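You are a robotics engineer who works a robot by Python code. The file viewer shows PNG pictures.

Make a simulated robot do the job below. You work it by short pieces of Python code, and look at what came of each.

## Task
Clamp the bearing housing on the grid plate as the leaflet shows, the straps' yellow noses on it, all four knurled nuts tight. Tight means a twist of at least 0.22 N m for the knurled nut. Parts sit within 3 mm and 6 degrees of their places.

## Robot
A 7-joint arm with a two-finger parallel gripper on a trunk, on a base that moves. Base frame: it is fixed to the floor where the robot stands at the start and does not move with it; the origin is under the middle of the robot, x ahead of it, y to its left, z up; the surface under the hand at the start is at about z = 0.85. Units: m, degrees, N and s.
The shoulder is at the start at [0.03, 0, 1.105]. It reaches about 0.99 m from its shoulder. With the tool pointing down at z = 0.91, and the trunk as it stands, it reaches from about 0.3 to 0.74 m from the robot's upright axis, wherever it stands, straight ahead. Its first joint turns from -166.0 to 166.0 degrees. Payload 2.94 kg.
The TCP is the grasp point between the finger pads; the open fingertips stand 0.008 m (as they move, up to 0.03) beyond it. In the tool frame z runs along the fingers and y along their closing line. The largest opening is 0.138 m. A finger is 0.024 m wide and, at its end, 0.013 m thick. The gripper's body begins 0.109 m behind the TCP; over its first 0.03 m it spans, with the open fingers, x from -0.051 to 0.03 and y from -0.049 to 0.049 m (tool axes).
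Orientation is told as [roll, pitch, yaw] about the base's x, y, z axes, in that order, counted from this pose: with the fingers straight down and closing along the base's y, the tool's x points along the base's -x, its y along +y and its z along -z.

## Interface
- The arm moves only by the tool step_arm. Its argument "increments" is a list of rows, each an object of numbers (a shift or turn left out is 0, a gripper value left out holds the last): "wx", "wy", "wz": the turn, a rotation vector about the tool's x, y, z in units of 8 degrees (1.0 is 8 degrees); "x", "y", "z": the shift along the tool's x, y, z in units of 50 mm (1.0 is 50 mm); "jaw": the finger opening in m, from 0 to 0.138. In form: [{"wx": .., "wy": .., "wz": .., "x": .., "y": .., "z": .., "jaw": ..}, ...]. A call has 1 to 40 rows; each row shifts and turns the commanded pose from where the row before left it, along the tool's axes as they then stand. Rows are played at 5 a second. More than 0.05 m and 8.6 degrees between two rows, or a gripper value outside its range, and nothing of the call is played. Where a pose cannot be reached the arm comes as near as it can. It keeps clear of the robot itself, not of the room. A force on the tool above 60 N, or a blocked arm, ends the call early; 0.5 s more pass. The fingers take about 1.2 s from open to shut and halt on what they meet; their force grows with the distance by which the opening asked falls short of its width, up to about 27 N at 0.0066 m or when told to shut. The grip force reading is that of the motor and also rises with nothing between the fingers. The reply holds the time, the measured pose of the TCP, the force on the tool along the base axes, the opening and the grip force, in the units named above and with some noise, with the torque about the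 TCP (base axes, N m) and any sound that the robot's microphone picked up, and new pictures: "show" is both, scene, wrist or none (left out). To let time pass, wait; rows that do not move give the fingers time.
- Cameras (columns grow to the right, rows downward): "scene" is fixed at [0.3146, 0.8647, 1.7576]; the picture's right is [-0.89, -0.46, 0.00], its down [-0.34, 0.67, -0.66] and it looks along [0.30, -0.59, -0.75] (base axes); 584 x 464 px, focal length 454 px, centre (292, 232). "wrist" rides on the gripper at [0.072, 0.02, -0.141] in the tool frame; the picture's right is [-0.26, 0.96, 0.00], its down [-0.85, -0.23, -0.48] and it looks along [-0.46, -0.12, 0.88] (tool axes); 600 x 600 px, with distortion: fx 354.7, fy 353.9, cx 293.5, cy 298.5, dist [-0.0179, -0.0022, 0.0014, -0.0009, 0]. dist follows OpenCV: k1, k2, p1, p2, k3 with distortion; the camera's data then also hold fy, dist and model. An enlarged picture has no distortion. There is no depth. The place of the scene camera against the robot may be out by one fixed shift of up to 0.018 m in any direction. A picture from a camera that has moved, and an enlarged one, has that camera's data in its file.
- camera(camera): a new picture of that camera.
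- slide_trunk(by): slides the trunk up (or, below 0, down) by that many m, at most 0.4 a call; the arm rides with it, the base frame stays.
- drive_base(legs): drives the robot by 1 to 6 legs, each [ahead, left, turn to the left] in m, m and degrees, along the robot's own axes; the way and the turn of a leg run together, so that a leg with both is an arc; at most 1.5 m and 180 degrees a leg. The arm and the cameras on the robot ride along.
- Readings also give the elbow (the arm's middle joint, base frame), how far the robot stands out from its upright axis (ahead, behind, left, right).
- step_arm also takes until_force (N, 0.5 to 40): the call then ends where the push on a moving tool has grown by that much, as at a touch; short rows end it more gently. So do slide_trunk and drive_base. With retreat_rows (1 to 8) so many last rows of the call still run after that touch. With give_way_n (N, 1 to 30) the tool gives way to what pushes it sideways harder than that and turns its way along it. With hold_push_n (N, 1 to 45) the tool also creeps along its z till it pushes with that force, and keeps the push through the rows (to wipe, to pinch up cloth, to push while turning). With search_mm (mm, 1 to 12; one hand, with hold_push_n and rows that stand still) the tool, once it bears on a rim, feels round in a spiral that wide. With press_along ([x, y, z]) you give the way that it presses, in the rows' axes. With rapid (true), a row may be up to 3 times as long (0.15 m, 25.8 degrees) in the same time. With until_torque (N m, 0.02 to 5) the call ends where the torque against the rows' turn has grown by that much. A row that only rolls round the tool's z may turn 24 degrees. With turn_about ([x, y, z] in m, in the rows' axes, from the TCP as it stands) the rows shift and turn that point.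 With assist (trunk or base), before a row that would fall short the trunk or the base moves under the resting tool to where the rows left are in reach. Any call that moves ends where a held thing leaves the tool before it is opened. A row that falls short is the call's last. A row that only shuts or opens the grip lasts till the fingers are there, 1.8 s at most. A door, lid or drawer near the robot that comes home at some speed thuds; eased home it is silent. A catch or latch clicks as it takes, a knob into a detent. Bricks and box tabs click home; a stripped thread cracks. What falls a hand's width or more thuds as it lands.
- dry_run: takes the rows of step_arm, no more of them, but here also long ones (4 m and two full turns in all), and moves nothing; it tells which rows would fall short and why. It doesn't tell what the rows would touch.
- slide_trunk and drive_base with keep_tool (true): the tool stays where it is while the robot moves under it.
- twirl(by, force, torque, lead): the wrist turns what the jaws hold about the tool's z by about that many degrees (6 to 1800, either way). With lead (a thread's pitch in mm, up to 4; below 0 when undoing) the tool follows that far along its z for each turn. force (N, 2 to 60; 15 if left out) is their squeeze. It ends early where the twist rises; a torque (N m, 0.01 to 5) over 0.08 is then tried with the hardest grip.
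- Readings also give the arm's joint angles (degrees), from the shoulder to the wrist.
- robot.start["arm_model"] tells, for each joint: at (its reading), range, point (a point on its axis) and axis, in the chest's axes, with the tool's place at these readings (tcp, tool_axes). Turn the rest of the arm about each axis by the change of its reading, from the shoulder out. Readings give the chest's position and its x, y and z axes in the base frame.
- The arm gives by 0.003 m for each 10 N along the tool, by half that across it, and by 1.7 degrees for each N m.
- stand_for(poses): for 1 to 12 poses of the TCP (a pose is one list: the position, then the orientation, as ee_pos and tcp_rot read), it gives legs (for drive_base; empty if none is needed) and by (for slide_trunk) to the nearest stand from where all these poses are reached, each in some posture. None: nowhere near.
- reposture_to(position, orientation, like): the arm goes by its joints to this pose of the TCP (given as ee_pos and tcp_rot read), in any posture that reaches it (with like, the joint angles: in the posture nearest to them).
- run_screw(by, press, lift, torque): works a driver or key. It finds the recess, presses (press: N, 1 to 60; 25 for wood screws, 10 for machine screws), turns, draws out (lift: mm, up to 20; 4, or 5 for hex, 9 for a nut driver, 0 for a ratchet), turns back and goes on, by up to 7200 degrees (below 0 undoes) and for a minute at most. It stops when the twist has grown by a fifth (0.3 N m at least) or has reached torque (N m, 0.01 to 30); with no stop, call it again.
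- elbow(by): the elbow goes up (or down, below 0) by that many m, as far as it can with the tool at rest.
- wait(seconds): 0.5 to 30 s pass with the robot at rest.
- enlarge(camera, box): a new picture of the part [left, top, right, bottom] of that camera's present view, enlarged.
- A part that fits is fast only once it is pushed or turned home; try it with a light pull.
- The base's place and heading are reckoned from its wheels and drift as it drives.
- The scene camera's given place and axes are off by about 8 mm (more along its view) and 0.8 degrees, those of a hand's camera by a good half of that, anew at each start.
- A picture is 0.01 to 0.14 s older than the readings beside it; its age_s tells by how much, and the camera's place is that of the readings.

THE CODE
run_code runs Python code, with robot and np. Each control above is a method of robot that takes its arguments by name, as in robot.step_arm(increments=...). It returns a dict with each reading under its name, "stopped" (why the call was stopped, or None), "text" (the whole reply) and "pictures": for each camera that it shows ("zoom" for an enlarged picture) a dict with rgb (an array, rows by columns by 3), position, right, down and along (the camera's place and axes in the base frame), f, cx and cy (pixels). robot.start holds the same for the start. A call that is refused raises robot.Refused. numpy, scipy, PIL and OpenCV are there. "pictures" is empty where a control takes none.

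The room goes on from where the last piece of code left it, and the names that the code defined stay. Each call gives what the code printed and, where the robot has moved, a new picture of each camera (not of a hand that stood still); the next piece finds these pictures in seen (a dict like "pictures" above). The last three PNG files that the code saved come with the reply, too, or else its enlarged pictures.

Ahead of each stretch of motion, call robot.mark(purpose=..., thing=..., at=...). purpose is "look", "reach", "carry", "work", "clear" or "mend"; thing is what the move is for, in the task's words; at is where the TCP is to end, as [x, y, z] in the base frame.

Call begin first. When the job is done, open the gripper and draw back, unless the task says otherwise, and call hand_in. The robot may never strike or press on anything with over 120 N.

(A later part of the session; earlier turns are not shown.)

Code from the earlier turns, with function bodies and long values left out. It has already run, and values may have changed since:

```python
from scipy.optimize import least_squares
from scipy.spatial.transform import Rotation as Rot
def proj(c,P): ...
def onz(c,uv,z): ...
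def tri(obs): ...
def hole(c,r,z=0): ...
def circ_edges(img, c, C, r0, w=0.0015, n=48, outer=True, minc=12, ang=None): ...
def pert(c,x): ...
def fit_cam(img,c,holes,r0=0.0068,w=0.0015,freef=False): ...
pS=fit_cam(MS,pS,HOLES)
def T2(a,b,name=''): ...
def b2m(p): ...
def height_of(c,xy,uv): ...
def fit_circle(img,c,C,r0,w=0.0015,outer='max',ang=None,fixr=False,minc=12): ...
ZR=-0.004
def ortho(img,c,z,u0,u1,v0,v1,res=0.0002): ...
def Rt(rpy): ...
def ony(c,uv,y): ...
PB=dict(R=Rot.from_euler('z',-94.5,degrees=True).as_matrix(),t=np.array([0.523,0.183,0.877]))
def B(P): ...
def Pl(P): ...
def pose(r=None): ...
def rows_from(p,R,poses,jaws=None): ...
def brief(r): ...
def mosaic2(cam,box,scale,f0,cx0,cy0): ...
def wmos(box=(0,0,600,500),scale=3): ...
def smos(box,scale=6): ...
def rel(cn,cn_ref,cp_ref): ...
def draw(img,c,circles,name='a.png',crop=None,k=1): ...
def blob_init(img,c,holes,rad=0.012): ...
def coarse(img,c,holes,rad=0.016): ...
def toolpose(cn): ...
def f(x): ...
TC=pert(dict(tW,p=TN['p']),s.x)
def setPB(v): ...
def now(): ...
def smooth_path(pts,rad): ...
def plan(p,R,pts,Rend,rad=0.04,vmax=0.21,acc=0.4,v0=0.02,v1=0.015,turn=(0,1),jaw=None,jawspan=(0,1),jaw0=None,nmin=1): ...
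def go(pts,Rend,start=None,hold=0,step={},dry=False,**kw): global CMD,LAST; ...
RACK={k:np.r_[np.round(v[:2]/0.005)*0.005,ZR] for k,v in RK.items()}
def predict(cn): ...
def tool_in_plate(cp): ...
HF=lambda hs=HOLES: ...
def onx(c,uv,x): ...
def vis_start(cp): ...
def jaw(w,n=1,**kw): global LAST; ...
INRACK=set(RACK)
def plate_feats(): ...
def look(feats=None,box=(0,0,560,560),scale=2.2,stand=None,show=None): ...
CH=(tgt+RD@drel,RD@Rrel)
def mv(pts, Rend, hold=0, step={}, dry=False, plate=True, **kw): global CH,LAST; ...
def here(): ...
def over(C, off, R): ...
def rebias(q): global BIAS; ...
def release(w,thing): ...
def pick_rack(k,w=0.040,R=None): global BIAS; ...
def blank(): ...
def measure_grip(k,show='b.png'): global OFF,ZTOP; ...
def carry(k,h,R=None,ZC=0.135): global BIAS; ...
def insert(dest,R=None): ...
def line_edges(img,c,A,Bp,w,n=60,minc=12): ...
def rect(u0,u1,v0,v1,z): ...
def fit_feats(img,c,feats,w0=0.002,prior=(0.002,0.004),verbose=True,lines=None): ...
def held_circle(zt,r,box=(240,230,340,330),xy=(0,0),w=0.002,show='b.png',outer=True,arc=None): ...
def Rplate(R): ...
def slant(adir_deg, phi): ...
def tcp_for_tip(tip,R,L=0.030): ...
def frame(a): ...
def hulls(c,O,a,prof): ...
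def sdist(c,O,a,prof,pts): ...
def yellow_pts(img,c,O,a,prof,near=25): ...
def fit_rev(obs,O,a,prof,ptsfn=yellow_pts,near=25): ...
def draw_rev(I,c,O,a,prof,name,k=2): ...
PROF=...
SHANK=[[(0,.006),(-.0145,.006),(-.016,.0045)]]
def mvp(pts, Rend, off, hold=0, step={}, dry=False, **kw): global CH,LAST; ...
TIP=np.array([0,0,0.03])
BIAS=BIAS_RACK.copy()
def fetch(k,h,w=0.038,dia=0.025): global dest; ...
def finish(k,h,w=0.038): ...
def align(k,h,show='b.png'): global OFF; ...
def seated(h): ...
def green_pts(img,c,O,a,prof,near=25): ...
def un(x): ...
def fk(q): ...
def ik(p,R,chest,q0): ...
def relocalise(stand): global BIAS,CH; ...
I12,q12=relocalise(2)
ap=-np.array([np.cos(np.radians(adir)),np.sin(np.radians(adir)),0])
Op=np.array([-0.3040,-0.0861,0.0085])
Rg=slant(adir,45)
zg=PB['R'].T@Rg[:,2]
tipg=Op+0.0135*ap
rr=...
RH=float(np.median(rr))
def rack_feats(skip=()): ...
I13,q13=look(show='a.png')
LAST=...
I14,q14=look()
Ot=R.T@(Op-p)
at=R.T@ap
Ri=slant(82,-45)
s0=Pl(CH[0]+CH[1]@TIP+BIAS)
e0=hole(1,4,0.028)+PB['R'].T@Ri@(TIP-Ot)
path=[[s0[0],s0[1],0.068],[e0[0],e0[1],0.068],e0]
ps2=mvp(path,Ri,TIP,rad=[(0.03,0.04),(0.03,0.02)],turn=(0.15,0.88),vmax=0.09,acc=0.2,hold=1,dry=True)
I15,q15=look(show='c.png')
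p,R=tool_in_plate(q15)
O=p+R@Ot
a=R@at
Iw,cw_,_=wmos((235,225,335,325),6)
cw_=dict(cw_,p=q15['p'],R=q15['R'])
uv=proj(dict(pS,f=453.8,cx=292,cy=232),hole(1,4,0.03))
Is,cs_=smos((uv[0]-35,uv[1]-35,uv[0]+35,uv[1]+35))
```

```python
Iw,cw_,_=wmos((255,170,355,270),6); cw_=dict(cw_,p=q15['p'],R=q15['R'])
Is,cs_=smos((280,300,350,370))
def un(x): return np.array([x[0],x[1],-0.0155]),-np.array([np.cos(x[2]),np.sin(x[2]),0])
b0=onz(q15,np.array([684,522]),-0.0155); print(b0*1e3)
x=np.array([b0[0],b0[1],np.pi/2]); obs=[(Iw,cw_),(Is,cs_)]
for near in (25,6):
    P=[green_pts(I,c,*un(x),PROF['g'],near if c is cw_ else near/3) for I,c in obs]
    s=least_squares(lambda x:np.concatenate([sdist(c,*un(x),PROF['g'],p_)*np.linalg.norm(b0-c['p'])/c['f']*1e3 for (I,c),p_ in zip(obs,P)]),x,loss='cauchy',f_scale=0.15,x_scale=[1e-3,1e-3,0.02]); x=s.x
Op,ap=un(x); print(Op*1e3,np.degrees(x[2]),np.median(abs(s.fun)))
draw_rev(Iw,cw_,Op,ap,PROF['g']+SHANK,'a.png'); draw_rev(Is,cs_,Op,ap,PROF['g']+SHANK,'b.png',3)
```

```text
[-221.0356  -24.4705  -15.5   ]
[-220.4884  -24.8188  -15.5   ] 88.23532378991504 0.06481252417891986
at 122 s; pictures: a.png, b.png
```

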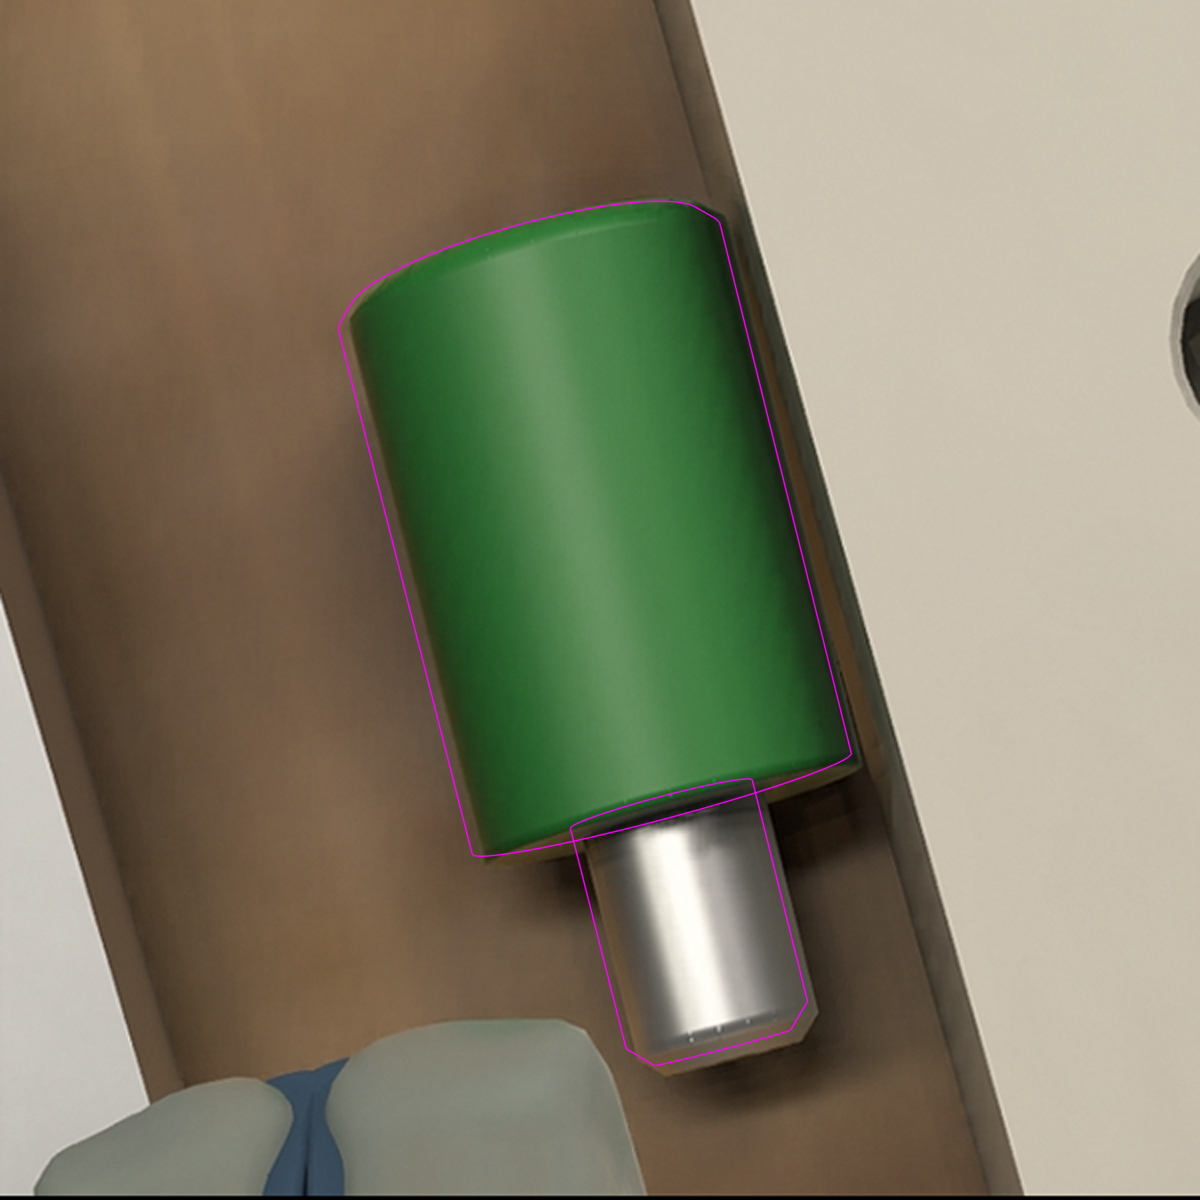

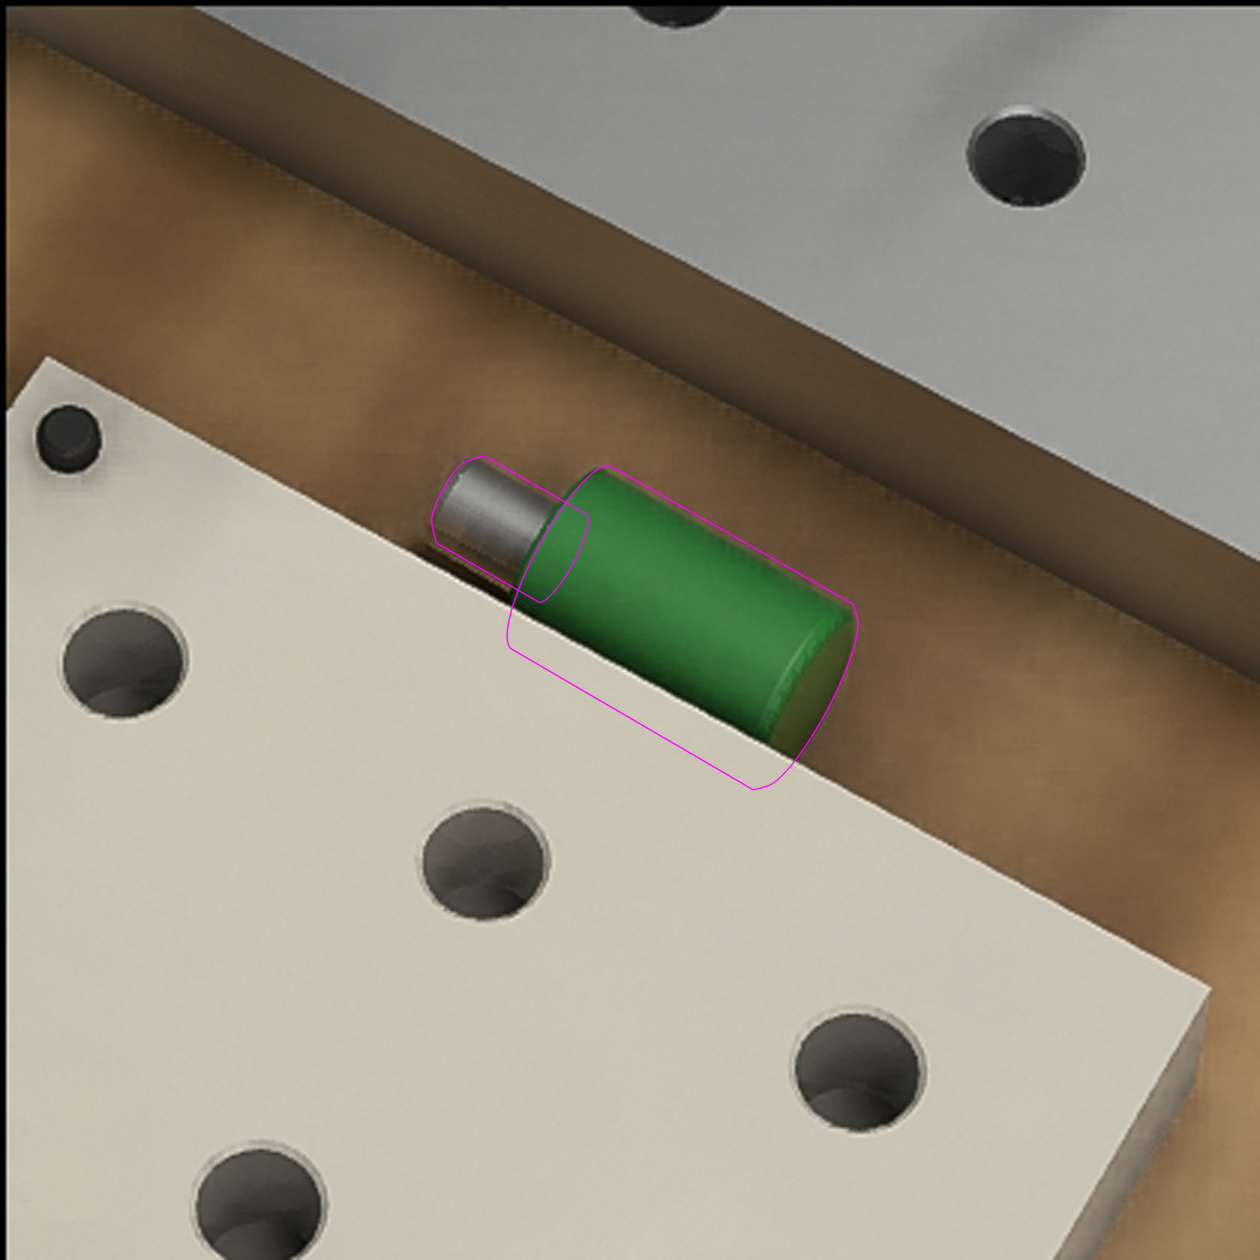

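```python
def resync(q):
    global CH,BIAS
    p,R=tool_in_plate(q); CH=(B(p),PB['R']@R); BIAS=np.zeros(3)
resync(q15)
def Ryaw(deg): return Rt([0,0,PB['yaw']+90+deg])   # deg: turn from 'closing along u, camera toward the robot'
Ra=Ryaw(-91); ctr=np.array([-0.2185,-0.0339,0])
robot.mark(purpose='mend',thing='dropped green heel post, out of the gap',at=B(ctr+[0,0,0.003]).tolist())
mv([ctr+[0,0,0.085],ctr+[0,0,0.045]],Ra,rad=0.02,jaw=0.066,turn=(0,0.9),hold=1)
I16,q16=look(show='a.png'); p,R=rebias(q16); print('bias',BIAS*1e3,'rot err',np.degrees(Rot.from_matrix(PB['R']@R@CH[1].T).as_rotvec()))
```

```text
{'stopped': None, 'clock': 125.4, 'ee_pos': [0.5167, 0.4029, 0.9188], 'tcp_rot': [0.0, -0.4, -95.7], 'wrist_force': [-0.5, -0.1, 0.5], 'torque': [0.0, 0.0, -0.03], 'finger_gap': 0.0659, 'gripper_force': 0.0} ['joint angles: [-55.5, 34.5, -5.5, 94.1, 3.7, 51.8, 144.1]', "joints allow a turn about the tool's z of: [70.0, -360.0]"]
  rows 17 meas-cmd mm [ 2.4  -1.69 -0.38] deg [-0.33 -0.01  0.28] plate [-217.   -31.4   44.6]
fit n 1083 inl 687 circles 13 line inl 126 med 0.101 dx [-0.98  0.29 -1.13] [-0.05 -0.03 -0.12]
tool in plate [-217.97  -31.35   43.56] tilt [ 0.36 -0.02]
bias [ 2.4926 -0.7504 -1.4442] rot err [-0.3584  0.0491  0.1636]
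at 125 s; pictures: scene, wrist, a.png
```

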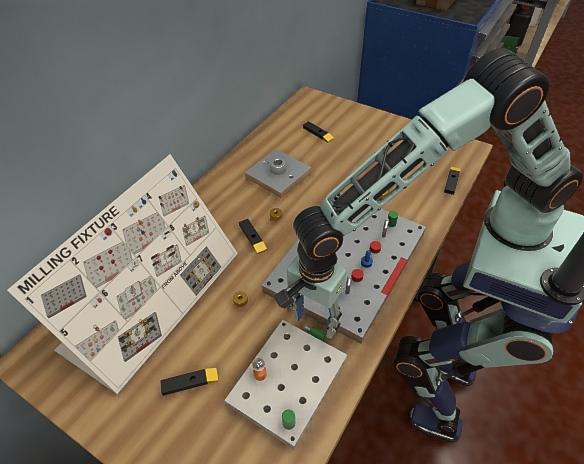

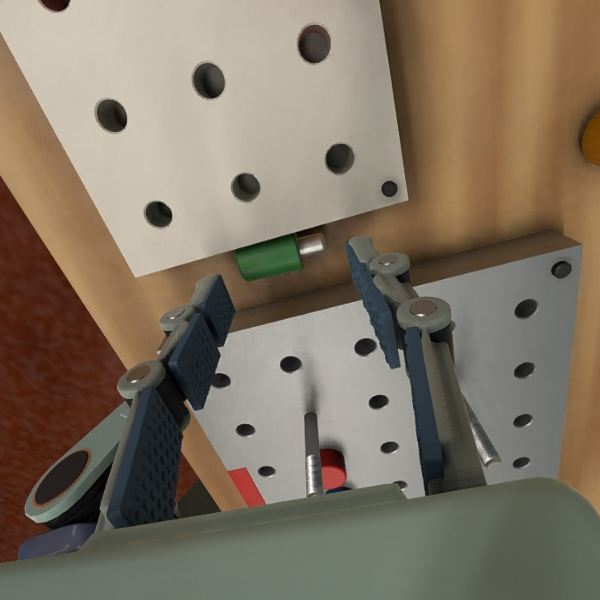

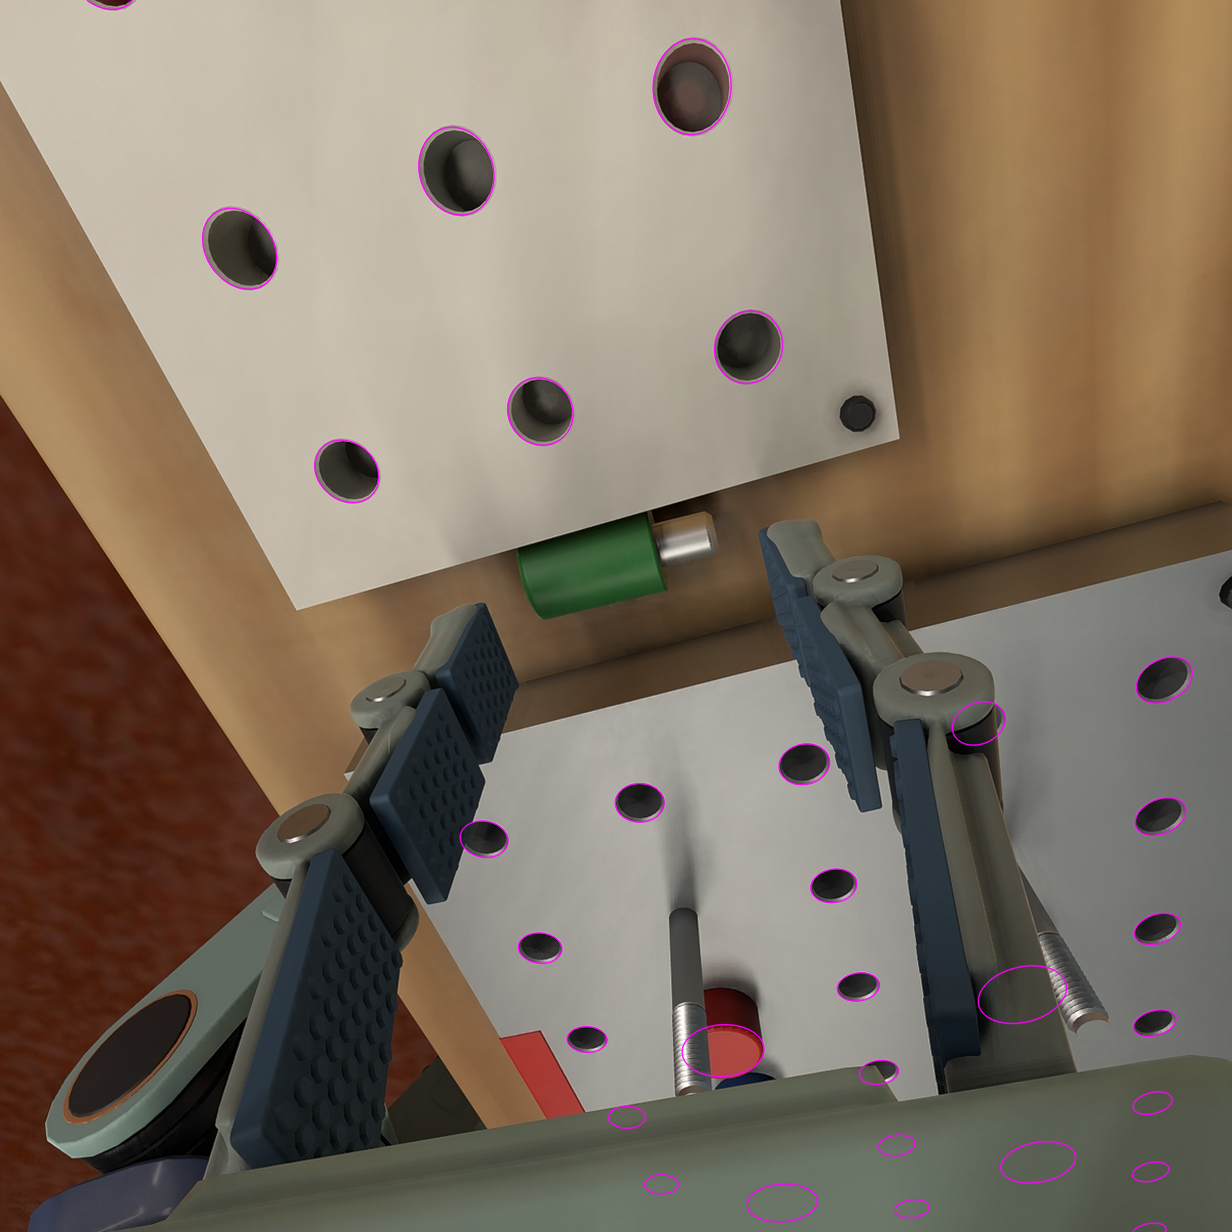

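```python
resync(q16)
mv([ctr+[0,0,0.03],ctr+[0,0,0.0038]],Ra,rad=0.005,vmax=0.025,turn=(0,0.3),step=dict(until_force=5))
if not LAST['stopped']:
    LAST=robot.step_arm(increments=[dict(jaw=0.055),dict(jaw=0.049),dict(jaw=0.0)]); brief(LAST)
I17,q17=look(); p,R=rebias(q17); print(BIAS*1e3)
Iw,cw_,_=wmos((220,230,360,330),6); cw_=dict(cw_,p=q17['p'],R=q17['R']); draw_rev(Iw,cw_,np.array([-.2211,-.0244,-.0155]),ap,PROF['g']+SHANK,'a.png')
```

```text
{'stopped': None, 'clock': 127.7, 'ee_pos': [0.5134, 0.4048, 0.8798], 'tcp_rot': [-0.2, 0.1, -96.2], 'wrist_force': [0.3, 0.5, -0.3], 'torque': [0.02, -0.04, 0.01], 'finger_gap': 0.0659, 'gripper_force': 0.1} ['joint angles: [-55.3, 38.0, -5.2, 95.6, 4.7, 46.6, 143.9]', "joints allow a turn about the tool's z of: [70.0, -360.0]"]
  rows 9 meas-cmd mm [-0.13 -0.8  -0.14] deg [ 0.19  0.18 -0.19] plate [-217.7  -34.     3.7]
{'stopped': None, 'clock': 128.7, 'ee_pos': [0.5136, 0.4048, 0.88], 'tcp_rot': [-0.2, 0.1, -96.2], 'wrist_force': [0.8, -0.7, 0.0], 'torque': [-0.05, -0.02, 0.02], 'finger_gap': 0.0517, 'gripper_force': 26.6} ['mean force: [0.23, -0.09, 0.42]', 'joint angles: [-55.3, 38.0, -5.3, 95.6, 4.7, 46.6, 144.0]', "joints allow a turn about the tool's z of: [70.0, -360.0]"]
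fit n 716 inl 458 circles 9 line inl 109 med 0.094 dx [-1.47  0.69 -0.4 ] [-0.13 -0.11 -0.13]
tool in plate [-219.06  -33.57    3.63] tilt [-0.07 -0.24]
[ 0.3744  0.532  -0.1687]
at 129 s; pictures: scene, wrist, a.png
```

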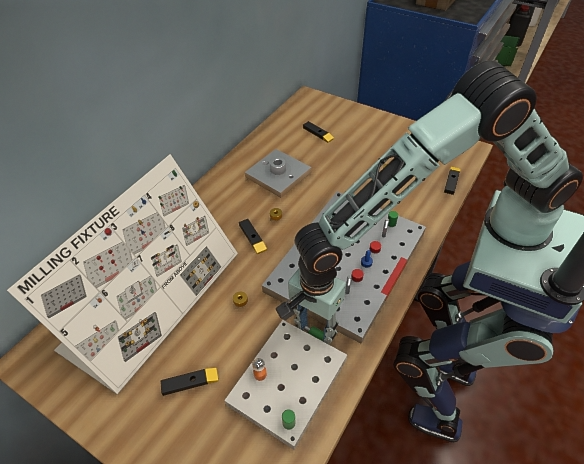

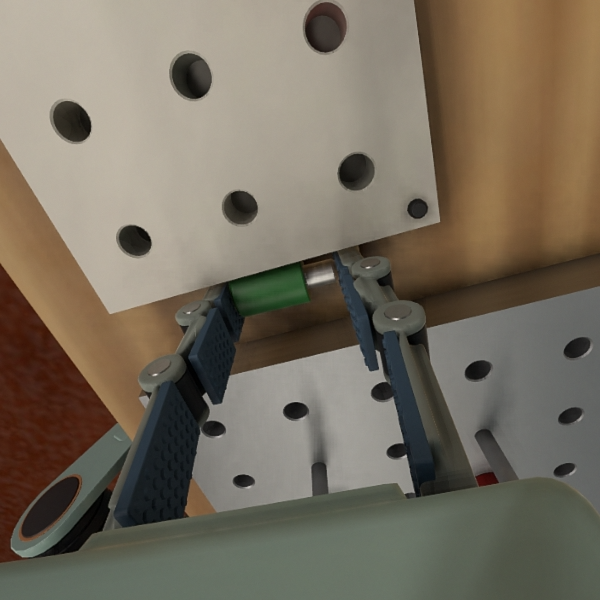

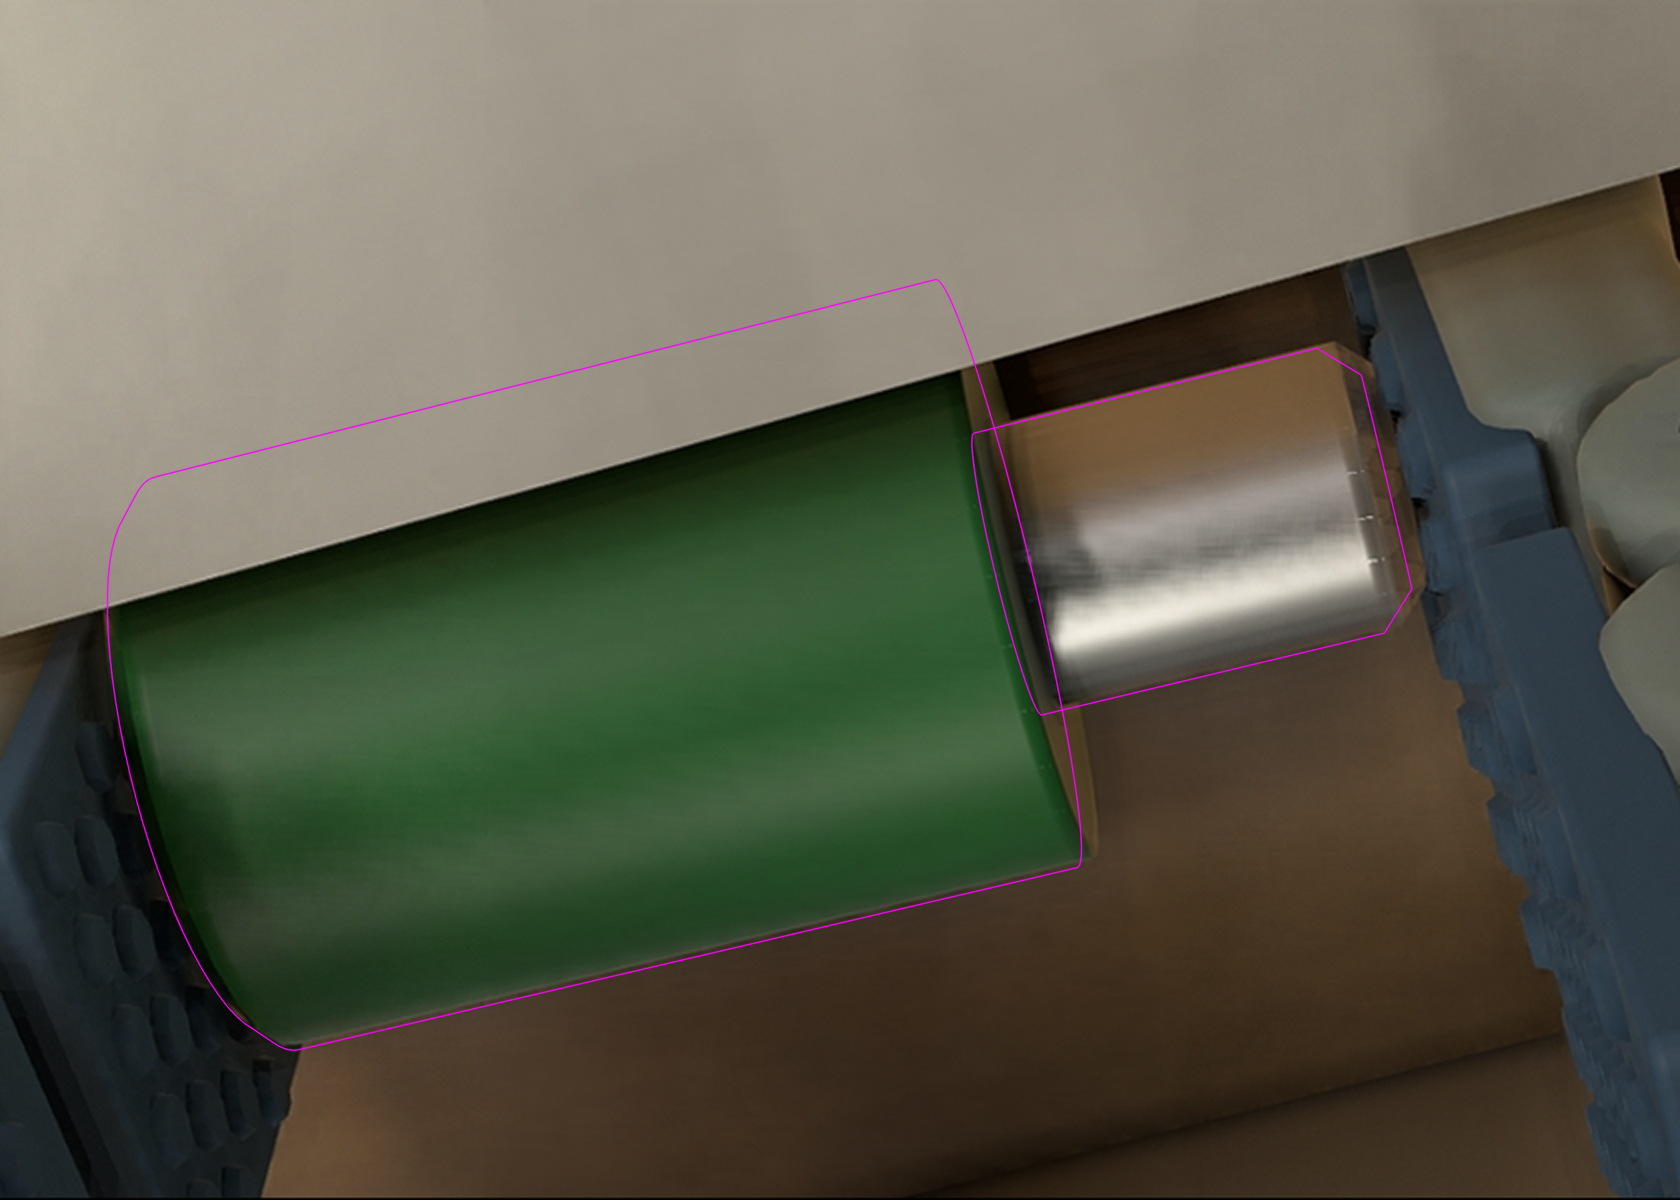

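```python
h=here(); e=np.array([-0.158,0.010,h[2]+0.028])
robot.mark(purpose='mend',thing='green heel post, laid on the plate for a new grip',at=B(e).tolist())
mv([[h[0]+0.005,h[1],0.047],[e[0],e[1],0.047],e-[0,0,0.001]],Ra,rad=[(0.012,0.015),(0.015,0.008)],vmax=0.07,acc=0.15,v1=0.008,hold=2)
I18,q18=look(); p,R=tool_in_plate(q18)
```

```text
{'stopped': None, 'clock': 131.4, 'ee_pos': [0.5533, 0.3385, 0.9081], 'tcp_rot': [-0.2, 0.0, -96.2], 'wrist_force': [0.0, -1.0, 0.3], 'torque': [-0.03, 0.03, 0.01], 'finger_gap': 0.0517, 'gripper_force': 25.2} ['mean force: [-0.04, -0.85, 0.78]', 'joint angles: [-48.6, 32.5, -6.7, 100.0, 5.1, 47.8, 135.5]', "joints allow a turn about the tool's z of: [80.0, -360.0]"]
  rows 13 meas-cmd mm [ 0.05 -1.68  1.39] deg [ 0.02  0.22 -0.17] plate [-155.8    9.9   32.2]
fit n 948 inl 660 circles 9 line inl 182 med 0.075 dx [-1.41 -0.16 -0.47] [-0.    0.02 -0.11]
tool in plate [-157.29    9.56   31.69] tilt [-0.03 -0.22]
at 131 s; pictures: scene, wrist, 611_zoom.png, 612_zoom.png, 613_zoom.png
```

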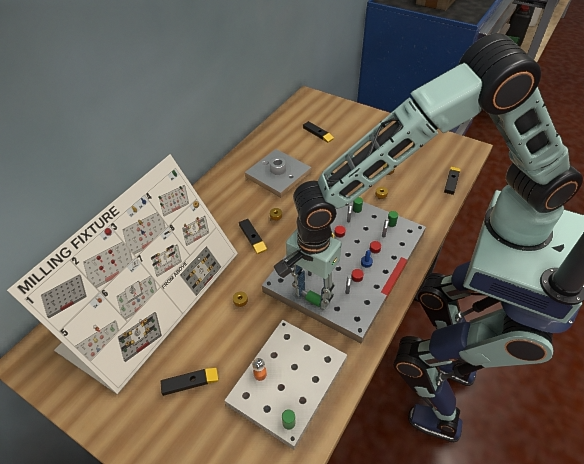

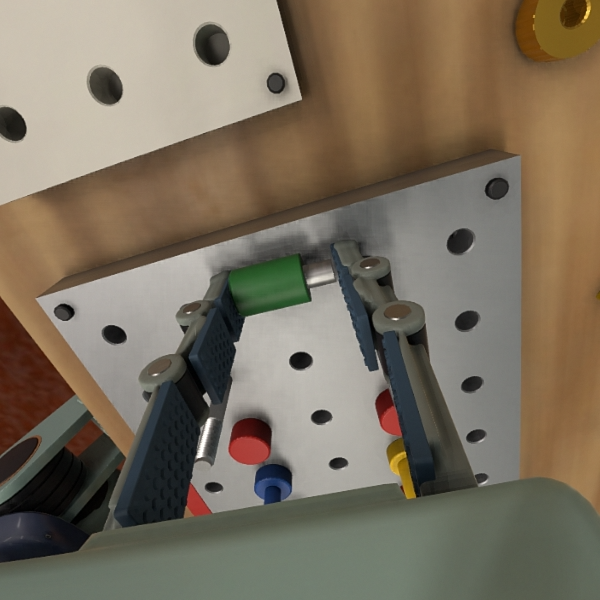

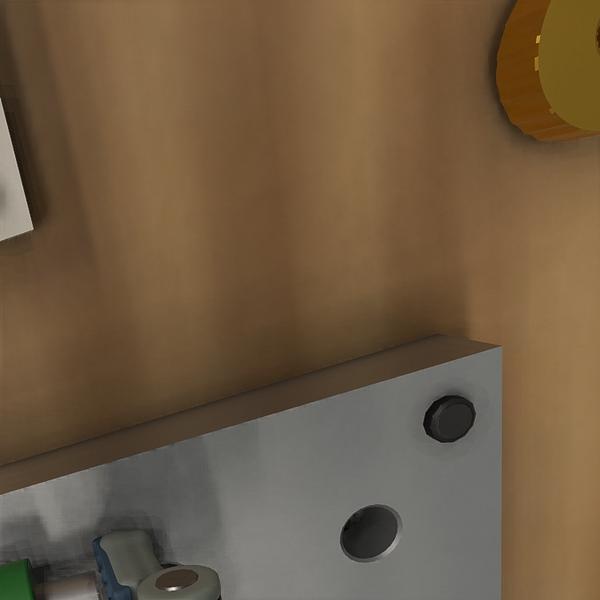

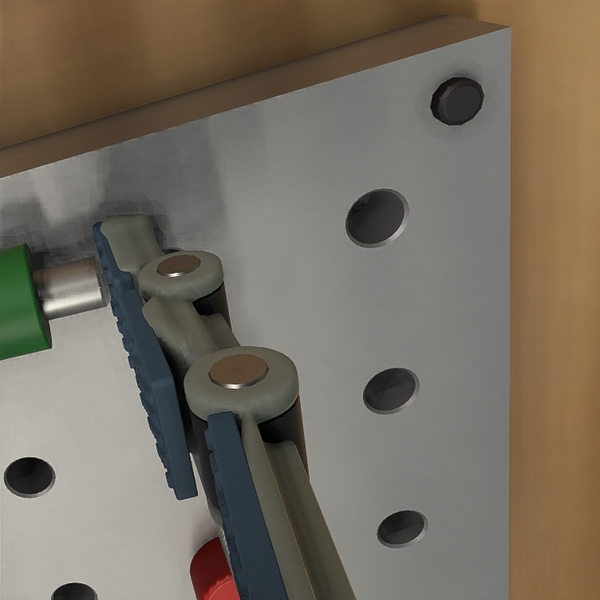

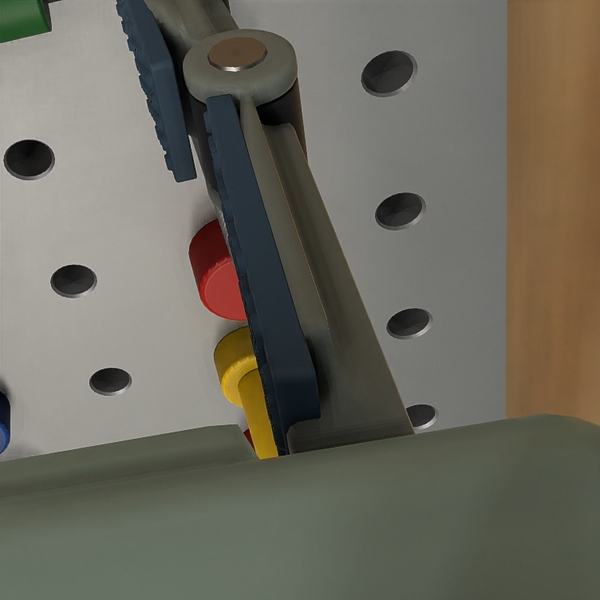

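```python
jaw(0.064)
rebias(q18); s0=Pl(CH[0]+CH[1]@TIP+BIAS)
adir=88.5; ap=-np.array([np.cos(np.radians(adir)),np.sin(np.radians(adir)),0]); Op=np.array([-0.1595,0.0193,0.0125])
Rg=slant(adir,45); zg=PB['R'].T@Rg[:,2]; tipg=Op+0.0135*ap; tipg[2]=0.0108
robot.mark(purpose='mend',thing='green heel post, gripped anew from the sides',at=B(tcp_for_tip(tipg,Rg)).tolist())
path=[[s0[0],s0[1],0.06],tipg-0.06*zg+[0,0,0.008],tipg-0.033*zg]
ps2=mvp(path,Rg,TIP,rad=[(0.02,0.02),(0.02,0.015)],turn=(0.2,0.95),vmax=0.08,acc=0.2,jaw=0.036,jawspan=(0.3,1),hold=1,dry=True)
for q,Q in ps2[::2]: print(np.round(Pl(q+Q@TIP+BIAS)*1e3),np.round(Pl(q+Q@TC['p'])*1e3))
```

```text
{'stopped': None, 'clock': 132.0, 'ee_pos': [0.5521, 0.3401, 0.9075], 'tcp_rot': [-0.2, 0.0, -96.2], 'wrist_force': [0.5, -0.8, 1.5], 'torque': [-0.03, 0.0, -0.01], 'finger_gap': 0.064, 'gripper_force': 0.1} ['mean force: [-0.66, -0.34, 0.66]', 'joint angles: [-48.6, 32.6, -6.7, 100.1, 5.1, 47.7, 135.5]', "joints allow a turn about the tool's z of: [80.0, -360.0]"]
21 every row is in reach
[-157.   10.    4.] [-232.   35.  175.]
[-157.   10.   14.] [-232.   35.  184.]
[-157.   10.   27.] [-234.   32.  197.]
[-157.   10.   41.] [-248.    7.  206.]
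[-158.    5.   54.] [-259.  -37.  207.]
[-159.   -7.   60.] [-260.  -88.  196.]
[-160.  -20.   61.] [-250. -139.  176.]
[-161.  -30.   54.] [-229. -179.  148.]
[-161.  -24.   43.] [-201. -192.  117.]
[-160.  -19.   36.] [-189. -192.  103.]
[-160.  -18.   34.] [-189. -191.  101.]
at 132 s; pictures: scene, wrist
```

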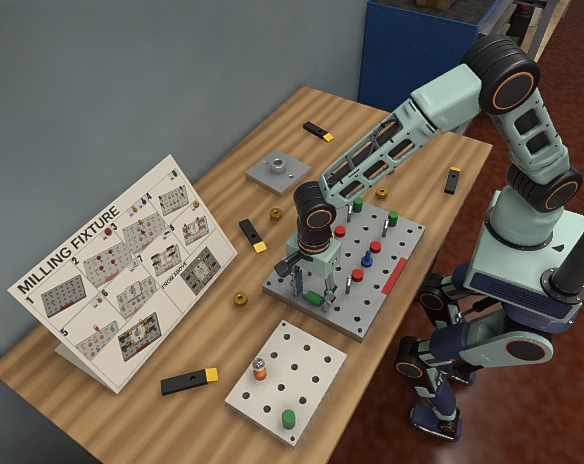

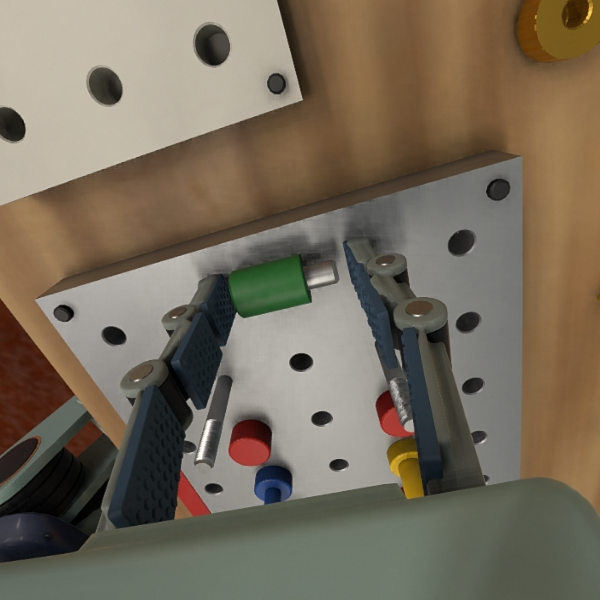

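```python
mvp(path,Rg,TIP,rad=[(0.02,0.02),(0.02,0.015)],turn=(0.25,0.97),vmax=0.08,acc=0.2,jaw=0.036,jawspan=(0.38,1),hold=1)
I19,q19=look(show='a.png'); p,R=rebias(q19); print('bias',BIAS*1e3,'tip to go (tool)',R.T@(tipg-p-0.03*R[:,2])*1e3, 'rot err',np.degrees(Rot.from_matrix(PB['R']@R@CH[1].T).as_rotvec()))
uv=proj(dict(q19,f=354.7,cx=293.5,cy=298.5),Op+0.017*ap)
Iw,cw_,_=wmos((uv[0]-50,uv[1]-50,uv[0]+50,uv[1]+50),6); cw_=dict(cw_,p=q19['p'],R=q19['R']); draw_rev(Iw,cw_,Op,ap,PROF['g'],'b.png')
uv=proj(dict(pS,f=453.8,cx=292,cy=232),Op); Is,cs_=smos((uv[0]-30,uv[1]-30,uv[0]+30,uv[1]+30)); draw_rev(Is,cs_,Op,ap,PROF['g']+SHANK,'c.png',3)
```

```text
{'stopped': None, 'clock': 136.7, 'ee_pos': [0.5038, 0.3477, 0.9297], 'tcp_rot': [0.0, -44.7, -6.8], 'wrist_force': [0.3, 0.6, -0.1], 'torque': [0.01, -0.01, 0.0], 'finger_gap': 0.0357, 'gripper_force': 0.1} ['joint angles: [-80.8, 27.4, -10.8, 123.1, -67.9, 42.4, 135.6]', "joints allow a turn about the tool's z of: [40.0, -310.0]"]
  rows 22 meas-cmd mm [-0.88  1.02  2.11] deg [-0.02  0.23 -0.22] plate [-161.5  -18.5   35.3]
fit n 615 inl 304 circles 2 line inl 84 med 0.156 dx [-0.32 -1.45 -3.49] [ 0.52 -0.06 -0.11]
tool in plate [-162.1   -40.66   54.49] tilt [ 1.37 40.7 ]
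bias [-1.9563  1.1096  0.0242] tip to go (tool) [-1.6694 -0.6926 33.7872] rot err [-0.1267 -0.2803 -0.3294]
at 137 s; pictures: scene, wrist, a.png, b.png, c.png
```

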